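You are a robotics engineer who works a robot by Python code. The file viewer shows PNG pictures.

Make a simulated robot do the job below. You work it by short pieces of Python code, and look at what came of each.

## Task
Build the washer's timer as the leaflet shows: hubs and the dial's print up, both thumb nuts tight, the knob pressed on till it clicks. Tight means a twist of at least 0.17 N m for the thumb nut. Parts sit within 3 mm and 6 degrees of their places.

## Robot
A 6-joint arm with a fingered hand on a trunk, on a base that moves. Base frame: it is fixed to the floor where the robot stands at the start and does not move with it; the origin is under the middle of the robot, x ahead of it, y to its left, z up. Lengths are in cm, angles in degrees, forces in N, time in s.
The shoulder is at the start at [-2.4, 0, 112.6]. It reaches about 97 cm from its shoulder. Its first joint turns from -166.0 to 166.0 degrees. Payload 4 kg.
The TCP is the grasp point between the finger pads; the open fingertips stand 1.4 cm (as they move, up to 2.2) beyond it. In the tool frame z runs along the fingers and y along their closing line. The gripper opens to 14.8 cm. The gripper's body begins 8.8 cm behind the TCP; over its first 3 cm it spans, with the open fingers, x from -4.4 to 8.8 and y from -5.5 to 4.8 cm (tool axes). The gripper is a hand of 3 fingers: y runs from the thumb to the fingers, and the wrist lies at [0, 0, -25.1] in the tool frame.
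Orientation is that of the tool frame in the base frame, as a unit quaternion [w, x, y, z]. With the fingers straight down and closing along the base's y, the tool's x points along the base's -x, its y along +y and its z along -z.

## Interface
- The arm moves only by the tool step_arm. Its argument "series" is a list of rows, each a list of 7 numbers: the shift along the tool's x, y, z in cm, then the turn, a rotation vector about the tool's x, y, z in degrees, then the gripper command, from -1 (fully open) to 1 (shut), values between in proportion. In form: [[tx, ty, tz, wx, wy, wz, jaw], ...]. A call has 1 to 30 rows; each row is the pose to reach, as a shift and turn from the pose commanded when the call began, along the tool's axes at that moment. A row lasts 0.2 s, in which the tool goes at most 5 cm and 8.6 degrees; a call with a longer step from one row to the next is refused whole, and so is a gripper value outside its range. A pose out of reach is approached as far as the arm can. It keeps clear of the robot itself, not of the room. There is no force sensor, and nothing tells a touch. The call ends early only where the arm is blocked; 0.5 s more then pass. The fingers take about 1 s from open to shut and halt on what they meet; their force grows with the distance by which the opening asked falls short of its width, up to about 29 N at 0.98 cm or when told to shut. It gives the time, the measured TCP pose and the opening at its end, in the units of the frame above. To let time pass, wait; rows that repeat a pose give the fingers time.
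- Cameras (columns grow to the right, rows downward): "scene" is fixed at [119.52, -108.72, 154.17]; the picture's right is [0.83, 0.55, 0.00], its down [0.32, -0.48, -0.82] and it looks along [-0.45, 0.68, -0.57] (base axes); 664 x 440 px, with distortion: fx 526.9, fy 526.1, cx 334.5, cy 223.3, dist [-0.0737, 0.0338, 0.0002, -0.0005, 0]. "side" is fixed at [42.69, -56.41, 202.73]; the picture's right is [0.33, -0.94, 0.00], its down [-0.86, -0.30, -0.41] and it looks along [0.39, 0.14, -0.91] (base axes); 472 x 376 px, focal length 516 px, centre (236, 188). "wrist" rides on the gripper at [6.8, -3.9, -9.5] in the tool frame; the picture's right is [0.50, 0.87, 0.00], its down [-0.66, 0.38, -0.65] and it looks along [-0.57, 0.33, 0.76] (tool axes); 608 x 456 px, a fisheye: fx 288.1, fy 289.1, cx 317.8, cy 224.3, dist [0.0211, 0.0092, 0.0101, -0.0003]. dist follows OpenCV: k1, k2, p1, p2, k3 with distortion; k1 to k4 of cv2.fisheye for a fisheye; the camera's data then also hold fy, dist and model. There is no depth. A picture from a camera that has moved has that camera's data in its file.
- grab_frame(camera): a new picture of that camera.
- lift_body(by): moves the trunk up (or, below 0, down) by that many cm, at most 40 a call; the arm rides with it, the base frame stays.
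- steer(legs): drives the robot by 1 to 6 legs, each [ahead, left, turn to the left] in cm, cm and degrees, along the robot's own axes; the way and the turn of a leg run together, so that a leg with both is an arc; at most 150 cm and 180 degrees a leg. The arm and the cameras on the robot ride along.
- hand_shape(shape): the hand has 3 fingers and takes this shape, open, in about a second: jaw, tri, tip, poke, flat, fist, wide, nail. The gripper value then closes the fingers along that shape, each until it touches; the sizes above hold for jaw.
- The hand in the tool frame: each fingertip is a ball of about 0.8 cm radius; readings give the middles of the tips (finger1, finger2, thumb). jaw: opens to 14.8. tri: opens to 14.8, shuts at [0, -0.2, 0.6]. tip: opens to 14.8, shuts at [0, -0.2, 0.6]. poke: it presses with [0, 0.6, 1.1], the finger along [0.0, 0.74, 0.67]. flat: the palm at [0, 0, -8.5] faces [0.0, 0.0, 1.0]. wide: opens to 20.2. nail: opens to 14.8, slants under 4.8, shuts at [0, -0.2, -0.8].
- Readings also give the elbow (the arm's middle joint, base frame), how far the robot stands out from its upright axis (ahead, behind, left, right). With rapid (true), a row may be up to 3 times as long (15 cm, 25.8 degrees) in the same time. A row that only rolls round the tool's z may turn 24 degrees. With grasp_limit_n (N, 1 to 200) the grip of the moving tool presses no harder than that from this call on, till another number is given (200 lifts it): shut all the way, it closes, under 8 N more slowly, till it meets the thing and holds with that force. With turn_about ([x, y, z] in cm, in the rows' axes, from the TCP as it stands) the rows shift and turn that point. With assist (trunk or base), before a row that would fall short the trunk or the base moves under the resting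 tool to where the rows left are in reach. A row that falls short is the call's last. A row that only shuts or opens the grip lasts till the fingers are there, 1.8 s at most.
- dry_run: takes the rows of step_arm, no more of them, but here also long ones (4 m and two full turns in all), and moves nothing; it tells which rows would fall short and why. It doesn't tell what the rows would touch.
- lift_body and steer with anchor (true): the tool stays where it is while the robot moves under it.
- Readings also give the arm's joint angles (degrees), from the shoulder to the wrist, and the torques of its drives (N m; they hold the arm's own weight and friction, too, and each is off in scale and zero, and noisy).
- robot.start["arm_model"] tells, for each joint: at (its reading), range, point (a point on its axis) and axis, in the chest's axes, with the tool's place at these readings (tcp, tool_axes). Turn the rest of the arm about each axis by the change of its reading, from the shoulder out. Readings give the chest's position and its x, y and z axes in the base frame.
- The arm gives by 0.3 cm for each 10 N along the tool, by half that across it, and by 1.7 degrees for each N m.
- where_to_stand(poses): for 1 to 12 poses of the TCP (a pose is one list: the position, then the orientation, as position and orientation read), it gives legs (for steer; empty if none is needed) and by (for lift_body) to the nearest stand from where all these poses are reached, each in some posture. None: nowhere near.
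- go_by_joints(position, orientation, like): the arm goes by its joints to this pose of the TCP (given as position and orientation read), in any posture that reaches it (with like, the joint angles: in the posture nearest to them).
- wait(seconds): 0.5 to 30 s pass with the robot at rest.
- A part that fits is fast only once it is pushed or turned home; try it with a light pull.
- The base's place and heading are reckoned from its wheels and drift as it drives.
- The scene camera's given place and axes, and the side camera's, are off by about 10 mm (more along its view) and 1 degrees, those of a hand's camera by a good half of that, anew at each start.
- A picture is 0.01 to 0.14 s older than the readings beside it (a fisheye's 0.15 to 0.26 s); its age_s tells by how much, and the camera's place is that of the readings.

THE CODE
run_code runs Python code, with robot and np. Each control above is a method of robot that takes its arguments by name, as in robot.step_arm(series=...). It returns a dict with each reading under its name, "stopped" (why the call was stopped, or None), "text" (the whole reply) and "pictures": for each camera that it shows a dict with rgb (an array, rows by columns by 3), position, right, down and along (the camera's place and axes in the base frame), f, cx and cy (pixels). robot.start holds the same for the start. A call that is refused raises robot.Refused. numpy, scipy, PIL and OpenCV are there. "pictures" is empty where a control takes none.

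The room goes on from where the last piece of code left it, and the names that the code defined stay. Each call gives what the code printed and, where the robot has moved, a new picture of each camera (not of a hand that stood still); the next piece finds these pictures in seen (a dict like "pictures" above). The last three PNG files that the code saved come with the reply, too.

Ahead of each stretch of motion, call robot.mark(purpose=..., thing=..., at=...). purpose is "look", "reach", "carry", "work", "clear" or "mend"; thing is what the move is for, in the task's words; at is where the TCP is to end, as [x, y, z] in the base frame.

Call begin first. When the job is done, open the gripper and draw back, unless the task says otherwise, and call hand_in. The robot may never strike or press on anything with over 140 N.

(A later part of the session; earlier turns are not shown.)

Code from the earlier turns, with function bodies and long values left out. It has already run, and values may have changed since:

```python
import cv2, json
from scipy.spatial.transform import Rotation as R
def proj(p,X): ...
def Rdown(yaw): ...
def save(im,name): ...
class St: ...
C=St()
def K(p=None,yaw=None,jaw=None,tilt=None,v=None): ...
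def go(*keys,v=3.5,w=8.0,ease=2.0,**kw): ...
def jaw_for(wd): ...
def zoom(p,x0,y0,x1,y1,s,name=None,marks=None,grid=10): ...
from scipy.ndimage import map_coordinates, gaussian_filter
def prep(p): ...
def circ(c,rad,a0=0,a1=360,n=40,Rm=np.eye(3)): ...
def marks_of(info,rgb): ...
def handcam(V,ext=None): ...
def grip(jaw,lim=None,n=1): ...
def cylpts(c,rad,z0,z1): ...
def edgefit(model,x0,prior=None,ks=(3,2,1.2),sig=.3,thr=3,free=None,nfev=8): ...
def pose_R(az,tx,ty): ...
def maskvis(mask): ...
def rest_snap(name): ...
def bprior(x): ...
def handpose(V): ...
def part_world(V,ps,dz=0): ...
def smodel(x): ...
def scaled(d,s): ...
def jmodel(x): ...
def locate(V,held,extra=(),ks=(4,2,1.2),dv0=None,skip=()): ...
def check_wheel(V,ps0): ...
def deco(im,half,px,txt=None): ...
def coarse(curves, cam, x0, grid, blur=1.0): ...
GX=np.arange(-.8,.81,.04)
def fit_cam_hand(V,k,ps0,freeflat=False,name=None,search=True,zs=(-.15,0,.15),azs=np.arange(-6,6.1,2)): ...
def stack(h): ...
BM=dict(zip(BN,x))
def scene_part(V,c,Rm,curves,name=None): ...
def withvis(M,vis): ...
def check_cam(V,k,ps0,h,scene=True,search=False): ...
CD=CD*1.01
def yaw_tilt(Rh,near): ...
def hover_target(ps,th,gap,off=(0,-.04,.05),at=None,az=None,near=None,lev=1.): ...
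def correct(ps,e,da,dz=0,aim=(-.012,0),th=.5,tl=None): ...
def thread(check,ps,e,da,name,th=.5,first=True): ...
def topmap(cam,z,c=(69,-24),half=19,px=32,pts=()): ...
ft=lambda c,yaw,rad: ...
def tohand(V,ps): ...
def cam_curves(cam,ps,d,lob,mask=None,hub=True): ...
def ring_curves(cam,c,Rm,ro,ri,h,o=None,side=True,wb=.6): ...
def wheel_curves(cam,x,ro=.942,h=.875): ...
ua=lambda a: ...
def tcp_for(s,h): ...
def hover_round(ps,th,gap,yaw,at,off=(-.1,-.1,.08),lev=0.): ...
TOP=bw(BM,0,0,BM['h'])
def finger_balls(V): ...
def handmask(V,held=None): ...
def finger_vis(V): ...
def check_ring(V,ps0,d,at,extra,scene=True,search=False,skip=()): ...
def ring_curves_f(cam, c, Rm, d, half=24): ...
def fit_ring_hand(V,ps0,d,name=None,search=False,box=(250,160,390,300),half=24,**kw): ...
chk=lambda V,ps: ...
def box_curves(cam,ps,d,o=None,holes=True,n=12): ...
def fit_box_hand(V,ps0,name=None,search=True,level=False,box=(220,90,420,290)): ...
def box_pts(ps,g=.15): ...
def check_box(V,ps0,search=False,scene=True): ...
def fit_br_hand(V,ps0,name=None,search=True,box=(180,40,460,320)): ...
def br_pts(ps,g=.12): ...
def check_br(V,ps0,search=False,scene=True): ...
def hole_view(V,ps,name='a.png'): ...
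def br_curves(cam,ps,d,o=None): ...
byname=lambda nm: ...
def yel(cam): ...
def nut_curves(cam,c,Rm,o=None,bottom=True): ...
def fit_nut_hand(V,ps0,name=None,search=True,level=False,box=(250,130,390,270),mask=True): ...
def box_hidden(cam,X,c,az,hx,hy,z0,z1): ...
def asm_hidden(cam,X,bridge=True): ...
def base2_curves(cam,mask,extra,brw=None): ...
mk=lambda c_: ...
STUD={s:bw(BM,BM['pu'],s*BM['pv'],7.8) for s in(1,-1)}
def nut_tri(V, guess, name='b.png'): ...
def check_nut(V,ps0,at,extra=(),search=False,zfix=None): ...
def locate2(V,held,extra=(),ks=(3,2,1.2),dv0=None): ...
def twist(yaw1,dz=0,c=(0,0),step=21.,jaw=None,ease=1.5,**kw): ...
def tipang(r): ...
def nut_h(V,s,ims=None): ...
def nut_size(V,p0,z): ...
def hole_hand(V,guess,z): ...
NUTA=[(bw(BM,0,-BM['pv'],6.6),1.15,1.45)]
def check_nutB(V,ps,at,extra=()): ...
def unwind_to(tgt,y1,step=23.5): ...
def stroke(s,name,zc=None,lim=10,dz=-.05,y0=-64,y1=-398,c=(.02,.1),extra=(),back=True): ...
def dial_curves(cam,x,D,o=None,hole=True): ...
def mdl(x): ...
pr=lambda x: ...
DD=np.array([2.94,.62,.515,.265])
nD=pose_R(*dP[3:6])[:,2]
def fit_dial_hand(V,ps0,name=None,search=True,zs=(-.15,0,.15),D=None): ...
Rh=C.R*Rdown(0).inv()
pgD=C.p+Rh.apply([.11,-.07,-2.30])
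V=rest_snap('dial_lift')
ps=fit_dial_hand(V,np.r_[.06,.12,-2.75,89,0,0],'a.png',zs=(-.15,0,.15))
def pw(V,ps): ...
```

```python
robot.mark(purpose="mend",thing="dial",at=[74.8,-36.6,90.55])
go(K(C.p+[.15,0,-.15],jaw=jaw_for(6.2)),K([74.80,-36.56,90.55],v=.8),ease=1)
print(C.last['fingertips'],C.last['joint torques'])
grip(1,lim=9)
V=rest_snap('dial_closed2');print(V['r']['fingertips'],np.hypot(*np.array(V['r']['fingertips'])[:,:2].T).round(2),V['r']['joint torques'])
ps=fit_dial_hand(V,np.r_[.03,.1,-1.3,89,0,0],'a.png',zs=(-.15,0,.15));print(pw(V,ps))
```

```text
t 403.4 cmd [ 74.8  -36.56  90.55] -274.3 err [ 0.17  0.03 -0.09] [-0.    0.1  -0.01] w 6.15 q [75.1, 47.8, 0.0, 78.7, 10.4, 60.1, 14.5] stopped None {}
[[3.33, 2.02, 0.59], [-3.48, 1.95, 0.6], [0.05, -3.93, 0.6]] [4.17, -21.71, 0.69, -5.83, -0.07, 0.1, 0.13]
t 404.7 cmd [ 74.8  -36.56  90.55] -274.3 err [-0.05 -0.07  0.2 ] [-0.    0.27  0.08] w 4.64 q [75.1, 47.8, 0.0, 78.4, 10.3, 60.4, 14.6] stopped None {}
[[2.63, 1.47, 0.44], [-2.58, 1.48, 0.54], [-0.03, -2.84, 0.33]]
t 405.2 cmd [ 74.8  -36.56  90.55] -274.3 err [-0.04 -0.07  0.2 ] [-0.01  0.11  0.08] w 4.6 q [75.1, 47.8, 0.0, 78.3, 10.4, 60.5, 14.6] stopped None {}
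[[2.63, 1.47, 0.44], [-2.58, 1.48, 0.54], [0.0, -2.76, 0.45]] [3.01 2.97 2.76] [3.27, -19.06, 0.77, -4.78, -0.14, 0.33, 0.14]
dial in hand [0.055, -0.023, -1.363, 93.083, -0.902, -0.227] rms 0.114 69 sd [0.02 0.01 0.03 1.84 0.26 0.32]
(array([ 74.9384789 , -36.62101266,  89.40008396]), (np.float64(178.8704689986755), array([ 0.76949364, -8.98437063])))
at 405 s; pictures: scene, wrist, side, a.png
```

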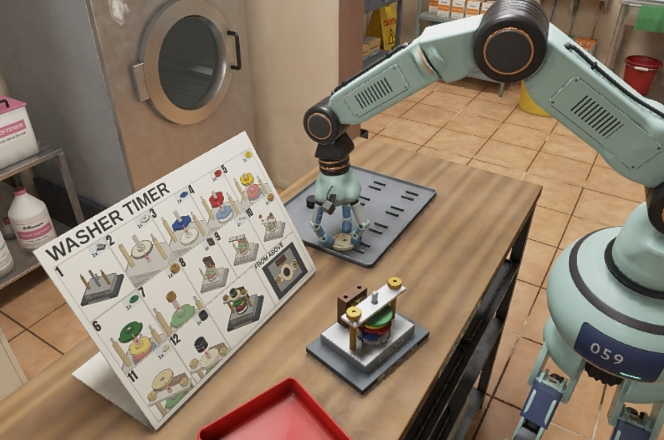

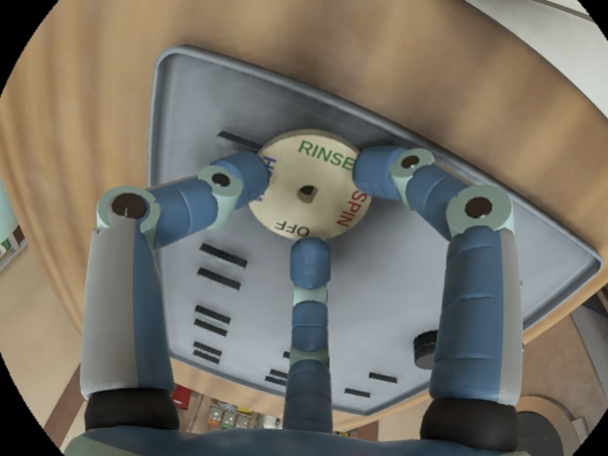

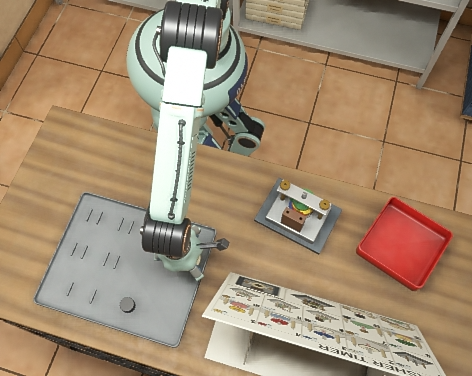

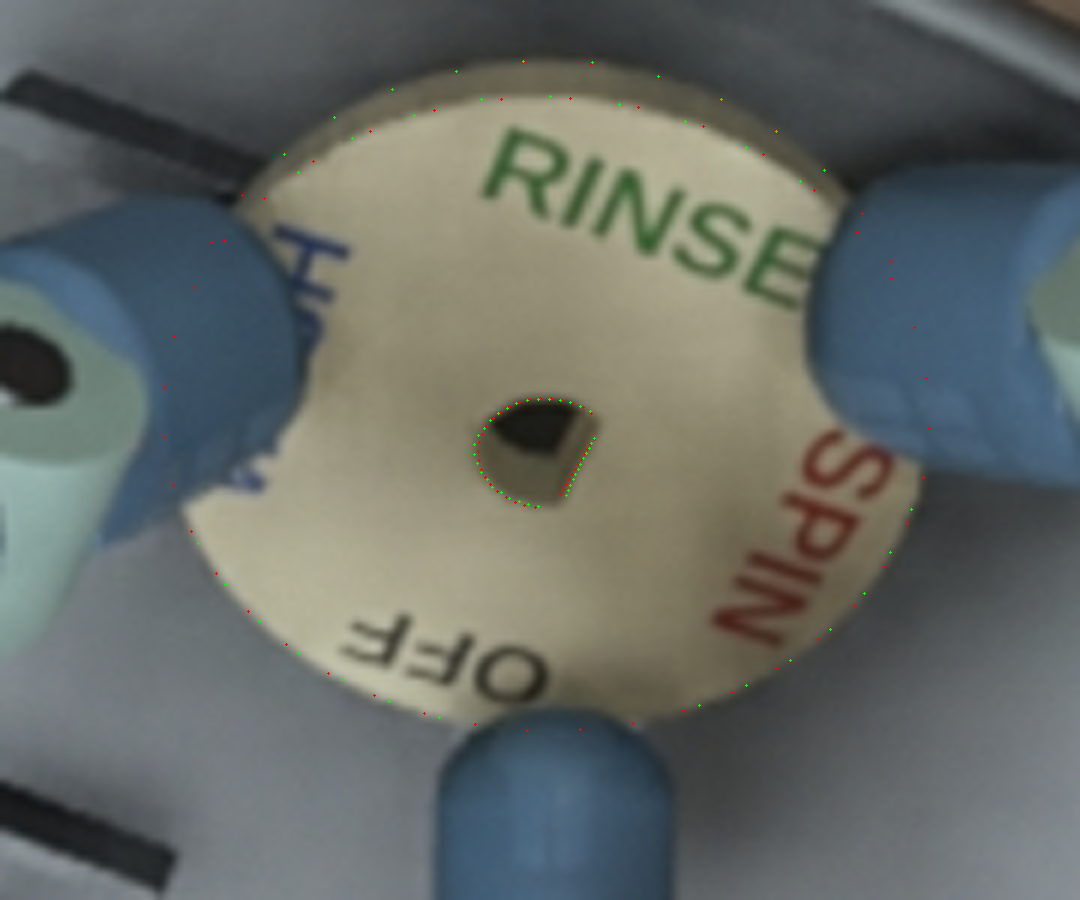

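```python
robot.mark(purpose="carry",thing="dial",at=[94.8,-56.9,100.0])
go(K(C.p+nD*.45,v=.25),K(C.p+nD*1.9,v=.7),ease=1)
V=rest_snap('dial_lift2');print(V['r']['fingertips'],np.hypot(*np.array(V['r']['fingertips'])[:,:2].T).round(2),V['r']['joint torques'])
ps=fit_dial_hand(V,ps,'a.png',zs=(-.15,0,.15));print(pw(V,ps))
```

```text
t 406.5 cmd [ 74.53 -36.58  92.43] -274.3 err [0.11 0.02 0.1 ] [-0.01  0.11  0.08] w 4.57 q [75.4, 46.5, 0.0, 77.6, 10.1, 62.5, 14.6] stopped None {}
t 407.0 cmd [ 74.53 -36.58  92.43] -274.3 err [0.12 0.01 0.07] [-0.01  0.11  0.08] w 4.57 q [75.4, 46.5, 0.0, 77.6, 10.1, 62.5, 14.7] stopped None {}
[[2.63, 1.27, 0.53], [-2.44, 1.48, 0.52], [0.0, -2.76, 0.45]] [2.92 2.85 2.76] [3.8, -21.73, 0.89, -6.28, -0.14, 0.19, 0.13]
dial in hand [-0.011, -0.066, -1.352, 98.776, -0.586, -0.241] rms 0.146 68 sd [0.02 0.01 0.03 1.55 0.3  0.34]
(array([ 74.8661201 , -36.59827889,  91.1199486 ]), (np.float64(184.52010312445566), array([ 0.80964193, -8.74864521])))
at 407 s; pictures: scene, wrist, side, a.png
```

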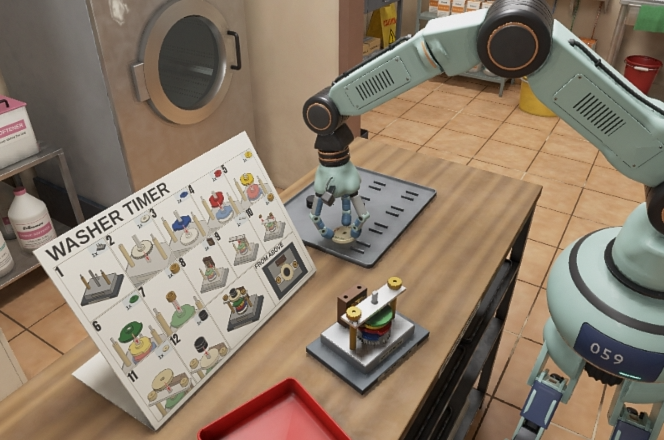

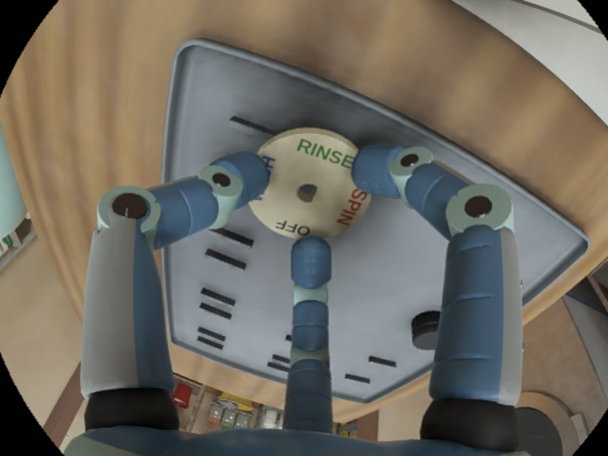

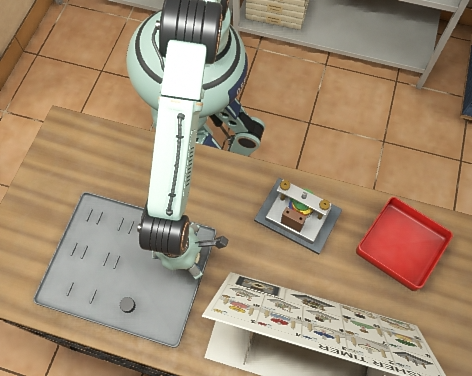

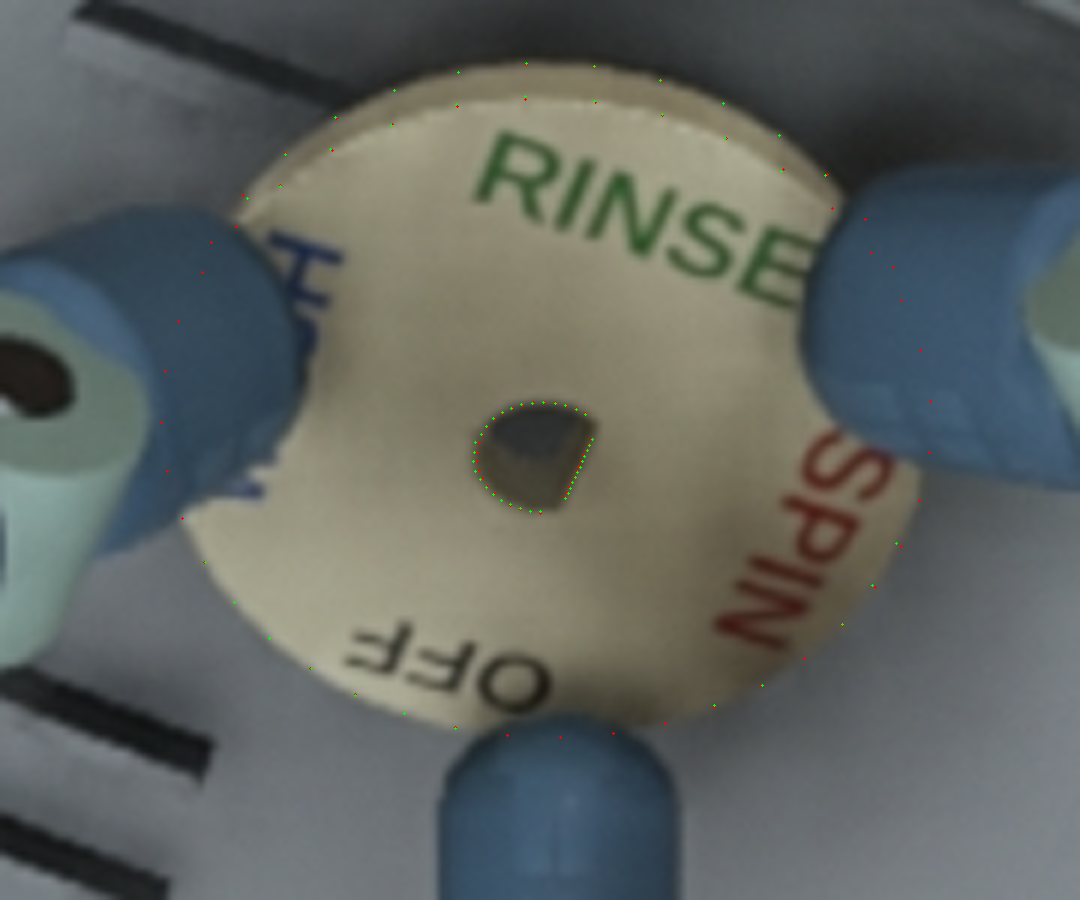

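```python
def dial_rect(V,ps,px=100,half=3.1,cam=None):
    h=handcam(V) if cam is None else cam;Rm=pose_R(*ps[3:6]);n=int(2*half*px);g=(np.arange(n)+.5)/px-half
    X,Y=np.meshgrid(g,-g);P_=ps[:3]+np.c_[X.ravel(),Y.ravel(),0*X.ravel()]@Rm.T;uv=proj(h,P_).astype(np.float32)
    return cv2.remap(V['wrist']['rgb'],uv[:,0].reshape(n,n),uv[:,1].reshape(n,n),cv2.INTER_CUBIC)
PSD={'dial_pre':np.array([0.17, 0.01, -3.417, 90.026, -0.312, -0.318]),'dial_closed':np.array([0.093, 0.152, -0.999, 88.378, -0.364, -0.28]),'dial_closed2':np.array([0.055, -0.023, -1.363, 93.083, -0.902, -0.227]),'dial_lift2':ps.copy()}
def ink(im):
    g=np.log(im.astype(float).min(-1)+10);return np.clip(gaussian_filter(cv2.dilate(g,np.ones((25,25))),6)-gaussian_filter(g,1.5),0,1.)
REF=ink(dial_rect(byname('dial_pre'),PSD['dial_pre']))
def dial_mask(V,ps,px=100,half=3.1):
    h=handcam(V);Rm=pose_R(*ps[3:6]);n=int(2*half*px);g=(np.arange(n)+.5)/px-half
    X,Y=np.meshgrid(g,-g);P_=ps[:3]+np.c_[X.ravel(),Y.ravel(),0*X.ravel()]@Rm.T;uv=proj(h,P_)
    m=maskvis(handmask(V))(h,P_,uv).reshape(n,n);rr=np.hypot(X,Y);return m&(rr>1.4)&(rr<2.75)
def dial_rot(V,ps):
    I=ink(dial_rect(V,ps));m=dial_mask(V,ps);yy,xx=np.nonzero(m[::3,::3]);yy=yy*3;xx=xx*3;a=I[yy,xx];c=(I.shape[0]-1)/2;Rs=gaussian_filter(REF,1)
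    def sc(z):
        t=np.radians(z[0]);X=xx-c;Y=c-yy;Xr=np.cos(t)*X+np.sin(t)*Y+z[1];Yr=-np.sin(t)*X+np.cos(t)*Y+z[2]
        return -np.corrcoef(a,map_coordinates(Rs,[c-Yr,c+Xr],order=1))[0,1]
    from scipy.optimize import minimize
    t0=min(np.arange(-12,12.1,.5),key=lambda t:sc([t,0,0]));o=minimize(sc,[t0,0,0],method='Nelder-Mead',options=dict(initial_simplex=np.array([t0,0,0])+np.vstack([np.zeros(3),np.diag([1,2,2])]),xatol=.02,fatol=1e-5))
    return o.x,-o.fun
for n,p_ in PSD.items():
    z,cc=dial_rot(byname(n),p_);print(n,p_[3],z.round(2),round(cc,2),'-> az by print',round(p_[3]+z[0],2))
ims=[dial_rect(byname(n),PSD[n]).copy() for n in ('dial_pre','dial_lift2')]
for im in ims:
    for k in range(10,620,50): cv2.line(im,(k,0),(k,619),(0,255,255),1);cv2.line(im,(0,k),(619,k),(0,255,255),1)
save(np.hstack(ims),'a.png')
# text direction from projection sharpness of each word
for nm,a0 in (('SPIN',0),('RINSE',90),('WASH',180),('OFF',270)):
    n=620;g=(np.arange(n)+.5)/100-3.1;X,Y=np.meshgrid(g,-g);u=X*np.cos(np.radians(a0))+Y*np.sin(np.radians(a0));v=-X*np.sin(np.radians(a0))+Y*np.cos(np.radians(a0))
    m=(u>1.5)&(abs(v)<1.35)&(np.hypot(X,Y)<2.8);w=np.clip(REF-.12,0,1)[m];best=[]
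    for t in np.arange(-6,6.01,.25):
        uu=(u*np.cos(np.radians(t))+v*np.sin(np.radians(t)))[m];hh,_=np.histogram(uu,np.arange(1.3,3,.01),weights=w);hh=gaussian_filter(hh,2);best.append(((np.diff(hh)**2).sum(),t))
    print(nm,max(best)[1],'centroid ang',np.degrees(np.arctan2((v[m]*w).sum(),(u[m]*w).sum())).round(1))
```

```text
dial_pre 90.026 [0. 0. 0.] 1.0 -> az by print 90.03
dial_closed 88.378 [ 2.31 -0.17  0.89] 0.99 -> az by print 90.69
dial_closed2 93.083 [3.2  0.51 0.94] 0.98 -> az by print 96.28
dial_lift2 98.77557901079264 [-1.48  1.1   1.79] 0.98 -> az by print 97.3
SPIN 1.0 centroid ang 1.7
RINSE 1.25 centroid ang 3.9
WASH 5.75 centroid ang 0.8
OFF 1.25 centroid ang 3.1
at 407 s; pictures: a.png
```

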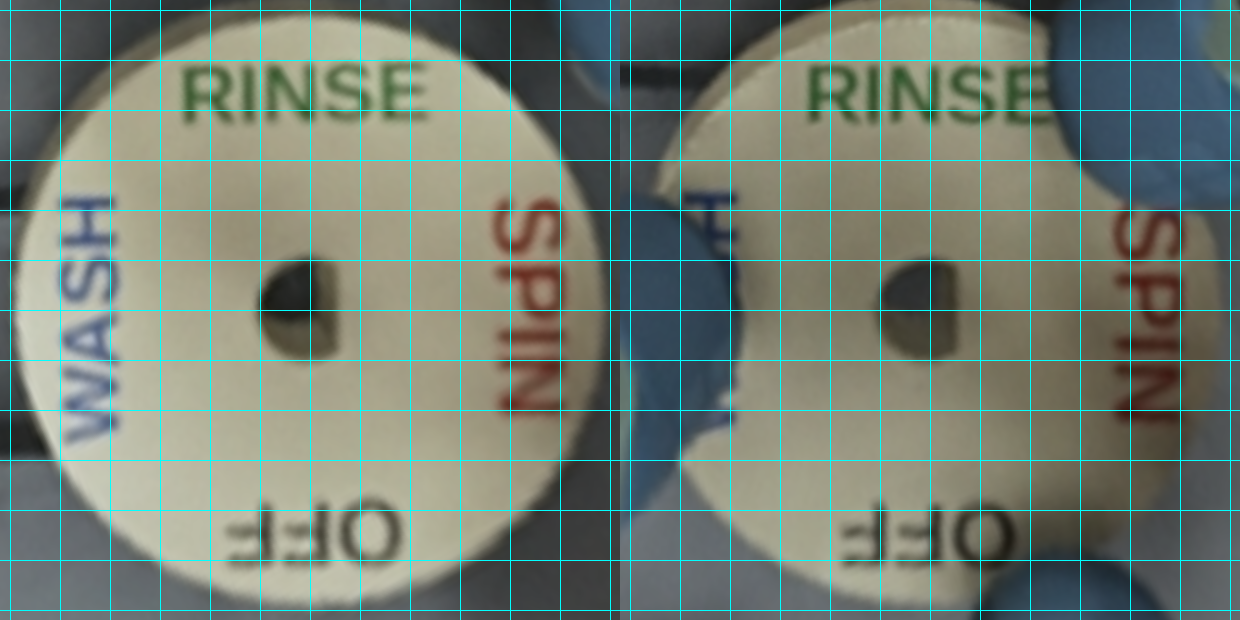

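```python
ps[3]=98.1
def check_dial(V,ps0,scene=True,search=False):
    ps=fit_dial_hand(V,ps0,'c.png',search=search);z,cc=dial_rot(V,ps);ps[3]+=z[0]+.8;print('az by print',round(ps[3],2),z.round(1),round(cc,2))
    locate2(V,[cylpts(ps[:2],3.05,ps[2]-.7,ps[2]+.1)],NUTS)
    c,az,tl,Rm=part_world(V,ps,-DD[1]);e=c-TOP;da=(az-BM['az']+180)%360-180
    print('bottom - shaft top',e.round(3),'az err',round(da,2),'tilt',tl.round(2),'tau',V['r']['joint torques'],V['r']['fingertips'])
    xs=None
    if scene:
        vis=finger_vis(V);xs=scene_part(V,part_world(V,ps)[0],Rm,lambda cam,c:withvis(dial_curves(cam,np.r_[c,az,-tl[1],tl[0]],DD,hole=False),vis),'b.png')
    zoom(V['wrist'],130,0,490,300,3,'a.png',marks_of(V['binfo'],V['wrist']['rgb']))
    return ps,e,da,xs
NUTS=NUTA+[(np.r_[STUD[1][:2],97.953],1.15,1.45)]
p,yaw,tilt=hover_target(ps,DD[1],.45,off=(-.08,-.1,.05),at=TOP,near=-100)
print(p,yaw,tilt)
go(K([76.5,-37.8,97.5],yaw=-245,tilt=[.3,-4]),K([86,-46,103.3],yaw=-175,tilt=tilt),K(p+[-.5,.5,.8],yaw=yaw-4),K(p,yaw=yaw,v=.8),v=3.0)
V=rest_snap('dial_hover');ps,e,da,xs=check_dial(V,ps,search=True)
```

```text
[ 94.96329414 -56.82470178 102.35300045] -105.95204364454764 [ 0.07052588 -0.62999618]
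t 412.2 cmd [ 94.96 -56.82 102.35] -106.0 err [ 0.2  -0.14  0.1 ] [ 0.16 -0.06 -0.31] w 4.55 q [45.6, 21.8, 0.0, 97.6, 7.0, 56.1, -121.5] stopped None {}
t 412.7 cmd [ 94.96 -56.82 102.35] -106.0 err [ 0.21 -0.13  0.11] [ 0.16 -0.06 -0.31] w 4.55 q [45.6, 21.8, 0.0, 97.6, 7.0, 56.1, -121.5] stopped None {}
dial in hand [0.004, -0.074, -1.391, 98.562, -0.391, -0.637] rms 0.13 68 sd [0.02 0.01 0.03 1.43 0.3  0.37]
az by print 98.76 [-0.6  0.2  0.6] 0.97
dv [-0.11 -0.01 -0.02  0.13  0.1   0.21] rms 0.13 97 hand-cmd [ 0.121 -0.181  0.059] [ 0.29 -0.01 -0.13]
bottom - shaft top [ 0.191 -0.087  0.42 ] az err 0.63 tilt [-0.09  0.15] tau [2.68, -16.82, 0.97, -6.6, -0.19, 0.09, 0.14] [[2.63, 1.27, 0.53], [-2.44, 1.48, 0.52], [0.0, -2.76, 0.45]]
scene says: right -0.029 down -0.047 rms 0.18
at 413 s; pictures: scene, wrist, side, c.png, b.png, a.png
```

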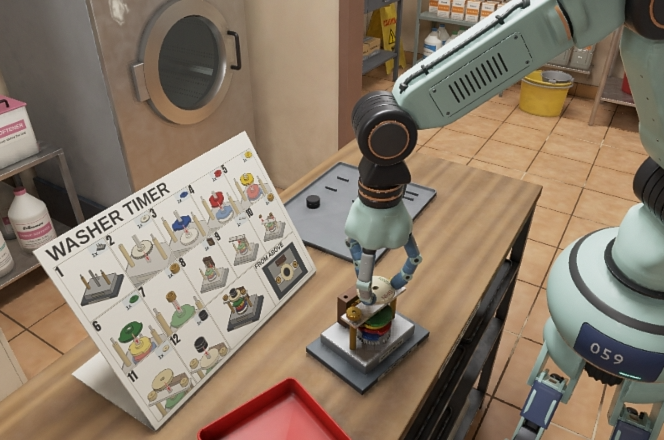

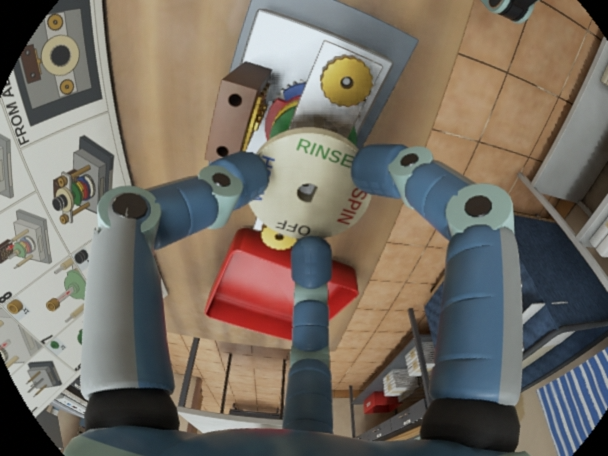

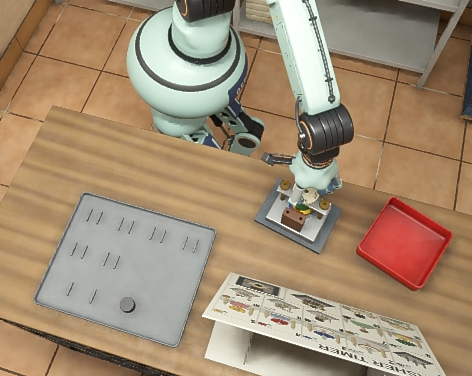

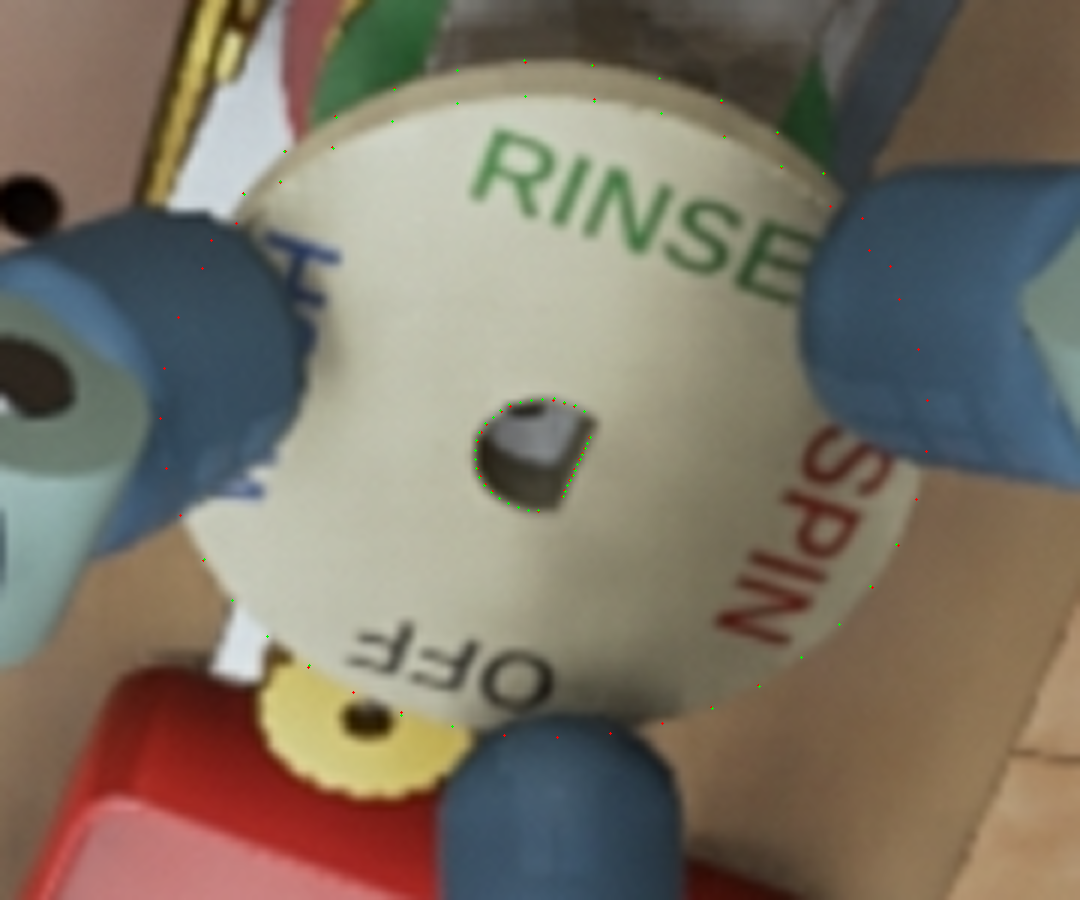

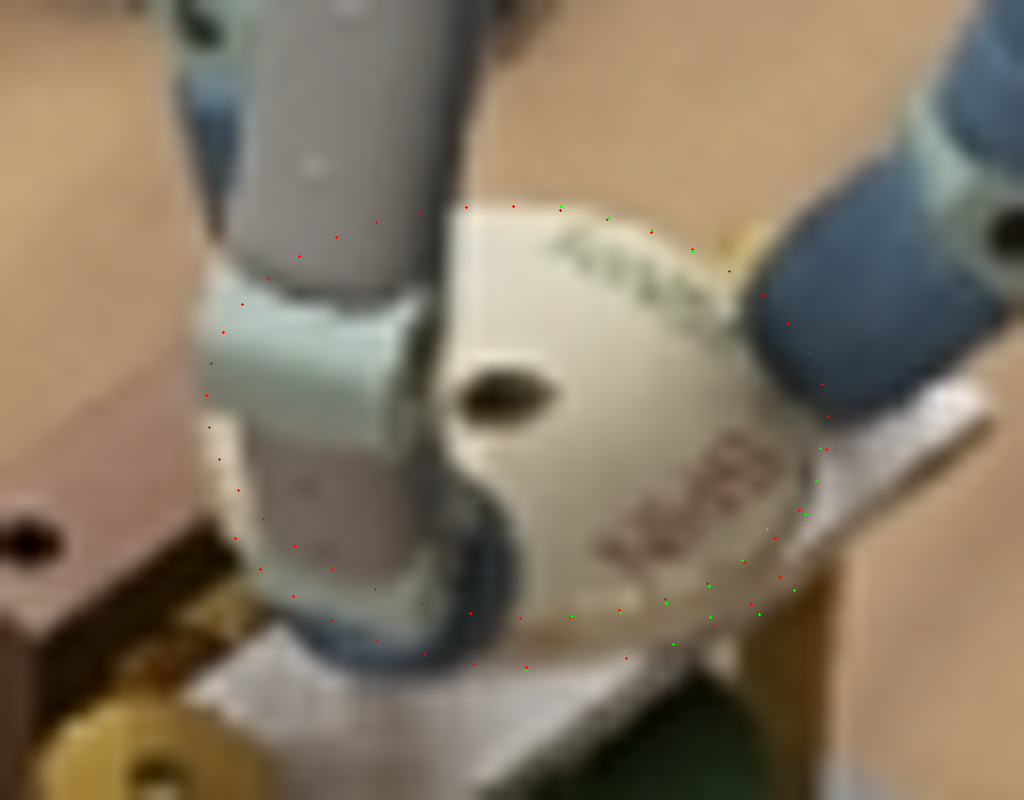

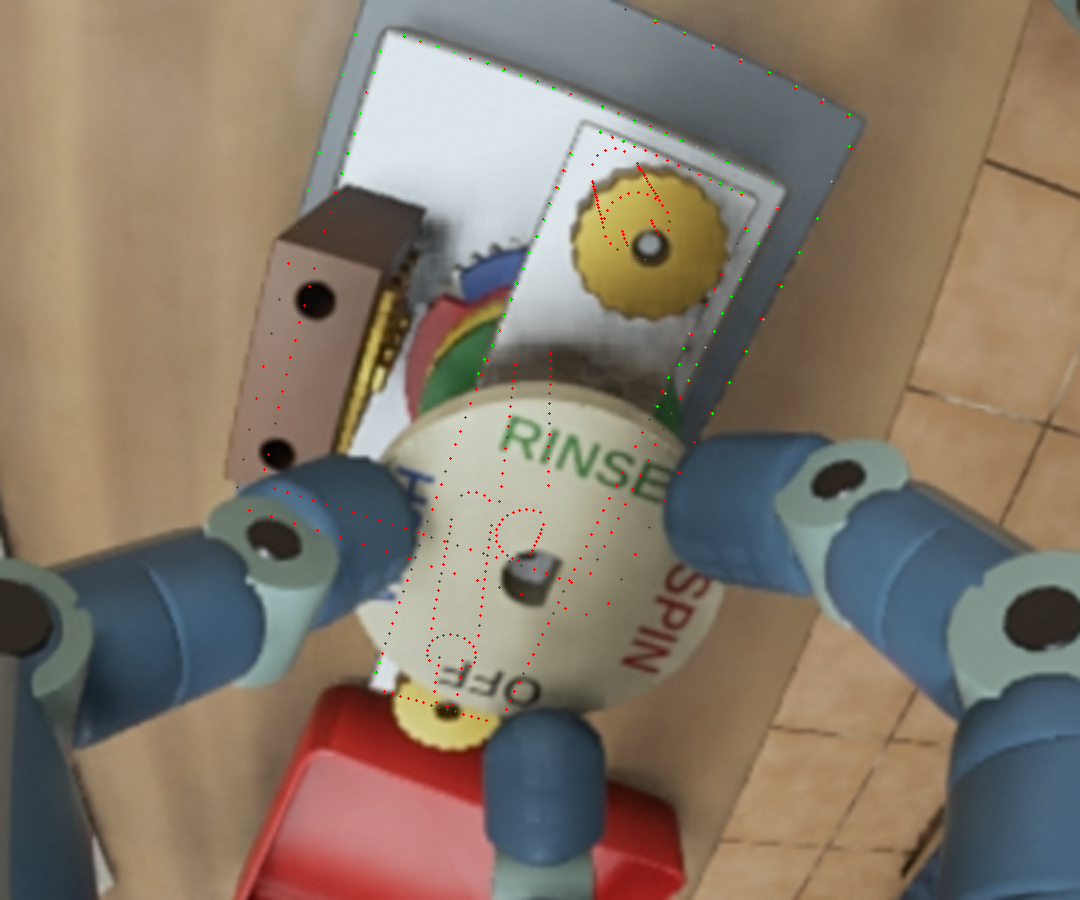

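```python
p,yaw,tilt=correct(ps,e,da,-(e[2]-.12),th=DD[1])
go(K(p,yaw,tilt=tilt,v=.2),ease=1)
V=rest_snap('dial_hover2');ps,e,da,xs=check_dial(V,ps)
```

```text
t 413.6 cmd [ 94.76 -56.74 102.05] -106.6 err [ 0.22 -0.11  0.08] [ 0.23 -0.15 -0.25] w 4.55 q [45.8, 22.2, 0.0, 97.6, 7.0, 55.7, -121.3] stopped None {}
t 414.1 cmd [ 94.76 -56.74 102.05] -106.6 err [ 0.22 -0.11  0.07] [ 0.23 -0.15 -0.25] w 4.55 q [45.8, 22.2, 0.0, 97.6, 7.0, 55.8, -121.3] stopped None {}
dial in hand [-0.017, -0.085, -1.353, 98.882, -0.667, 0.137] rms 0.113 70 sd [0.02 0.01 0.03 1.35 0.28 0.34]
az by print 98.82 [-0.9  0.3  0.8] 0.97
dv [-0.07  0.   -0.03  0.1   0.17  0.2 ] rms 0.162 94 hand-cmd [ 0.11  -0.18   0.048] [ 0.28 -0.   -0.03]
bottom - shaft top [-0.029  0.032  0.147] az err 0.16 tilt [-0.03 -0.66] tau [2.54, -17.09, 0.81, -6.68, -0.19, 0.04, 0.12] [[2.63, 1.27, 0.53], [-2.44, 1.48, 0.52], [0.0, -2.76, 0.45]]
scene says: right -0.103 down -0.004 rms 0.15
at 414 s; pictures: scene, wrist, side, c.png, b.png, a.png
```

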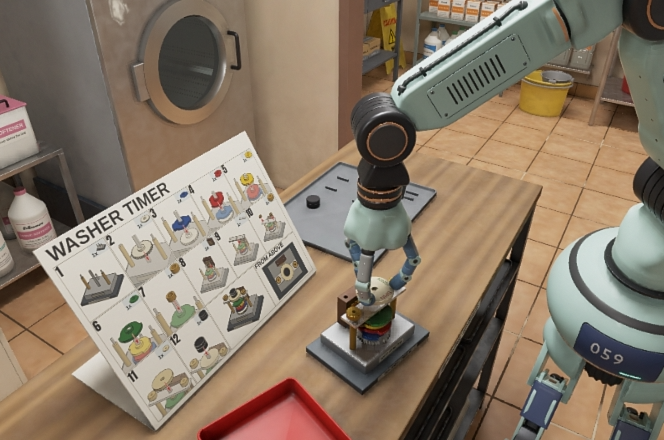

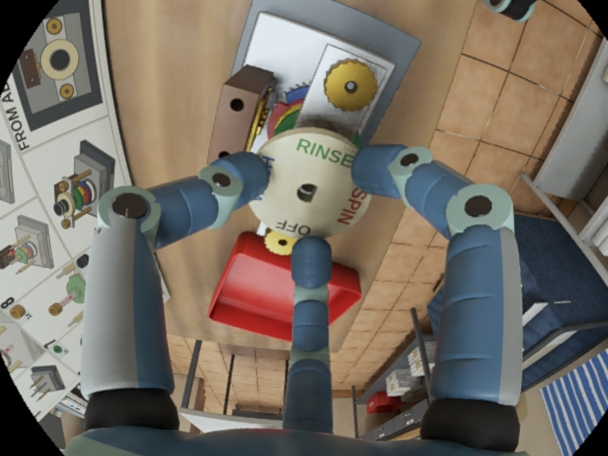

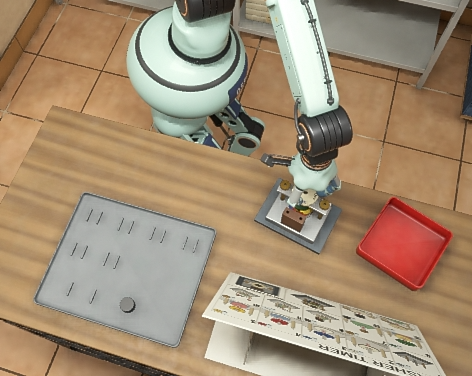

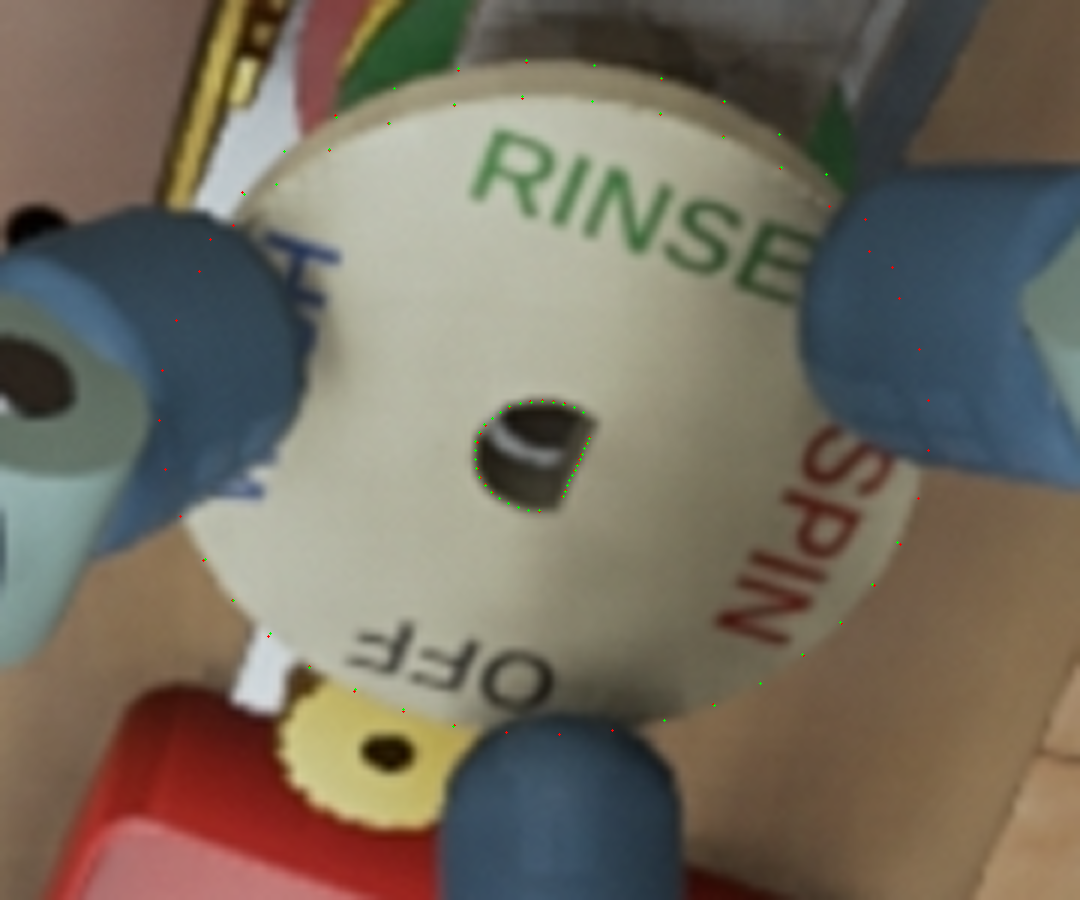

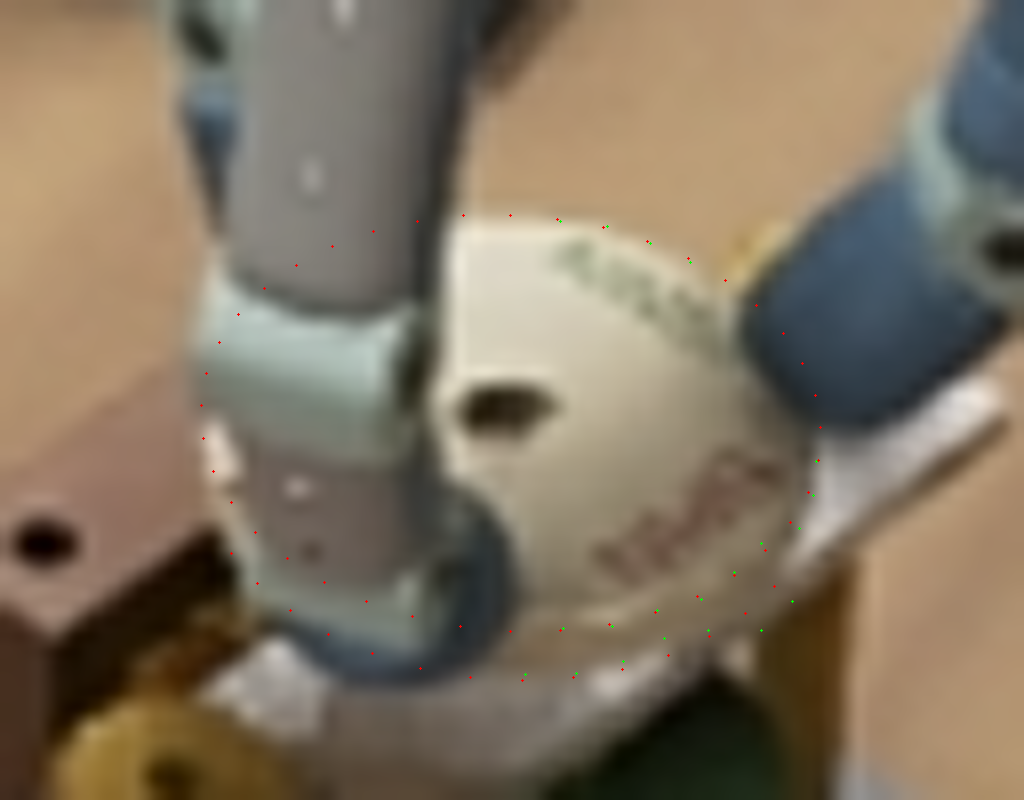

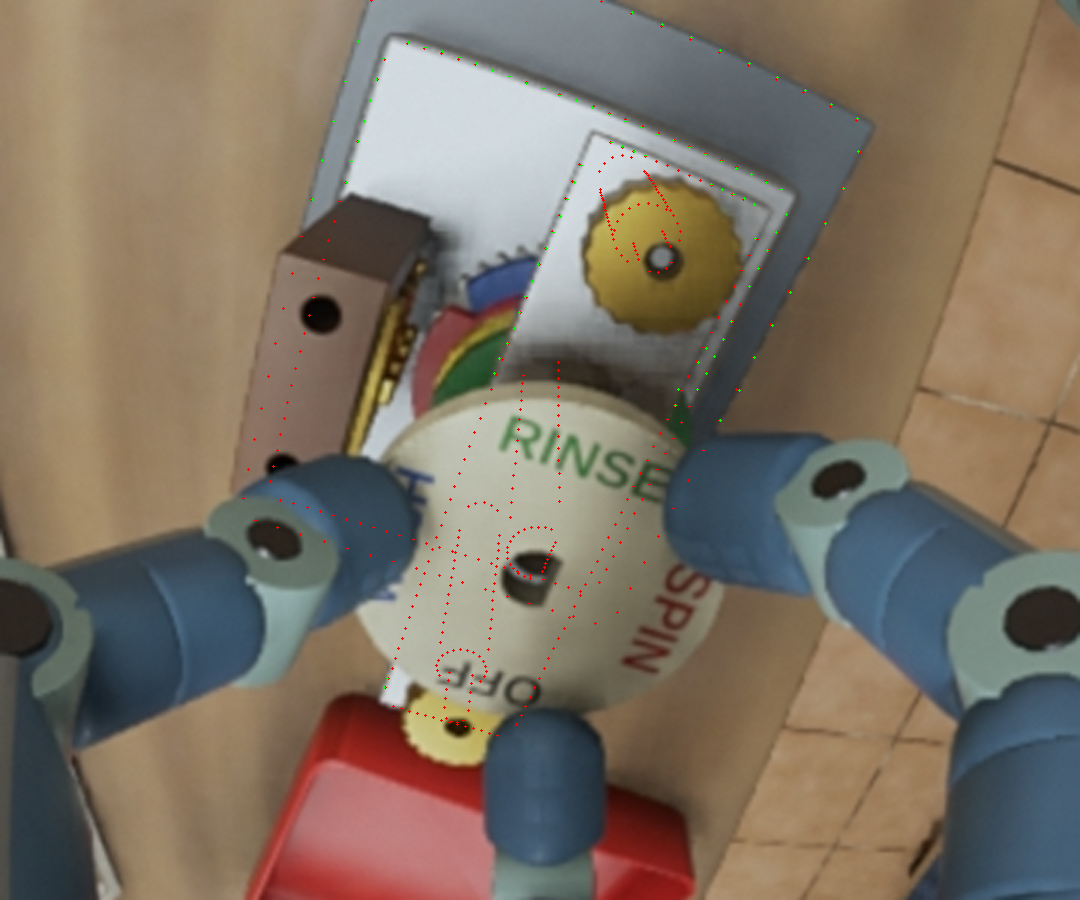

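```python
p=C.p+[.035,-.015,0]
go(K(p+[0,0,-.08],v=.15),K(p+[0,0,-.48],v=.15),ease=1)
V=rest_snap('dial_try');ps,e,da,xs=check_dial(V,ps)
```

```text
t 415.4 cmd [ 94.8  -56.75 101.57] -106.6 err [ 0.12 -0.05  0.01] [ 0.07 -0.13 -0.41] w 4.5 q [45.9, 22.6, 0.0, 98.0, 7.2, 55.1, -121.5] stopped None {}
t 415.9 cmd [ 94.8  -56.75 101.57] -106.6 err [ 0.12 -0.04  0.01] [ 0.07 -0.13 -0.41] w 4.5 q [45.9, 22.6, 0.0, 98.0, 7.2, 55.0, -121.5] stopped None {}
dial in hand [-0.017, -0.01, -1.381, 100.556, -0.811, -0.27] rms 0.135 69 sd [0.02 0.01 0.03 1.77 0.28 0.32]
az by print 99.17 [-2.2 -0.5  0.8] 0.97
dv [-0.07 -0.02 -0.03  0.07  0.12  0.39] rms 0.173 92 hand-cmd [ 0.066 -0.096 -0.051] [ 0.19 -0.06  0.03]
bottom - shaft top [ 0.033  0.072 -0.459] az err 0.58 tilt [ 0.17 -0.23] tau [3.84, -16.55, 0.73, -6.69, -0.73, -0.16, 0.15] [[2.7, 1.38, 0.58], [-2.43, 1.62, 0.53], [0.03, -2.71, 0.52]]
scene says: right -0.134 down -0.045 rms 0.13
at 416 s; pictures: scene, wrist, side, c.png, b.png, a.png
```

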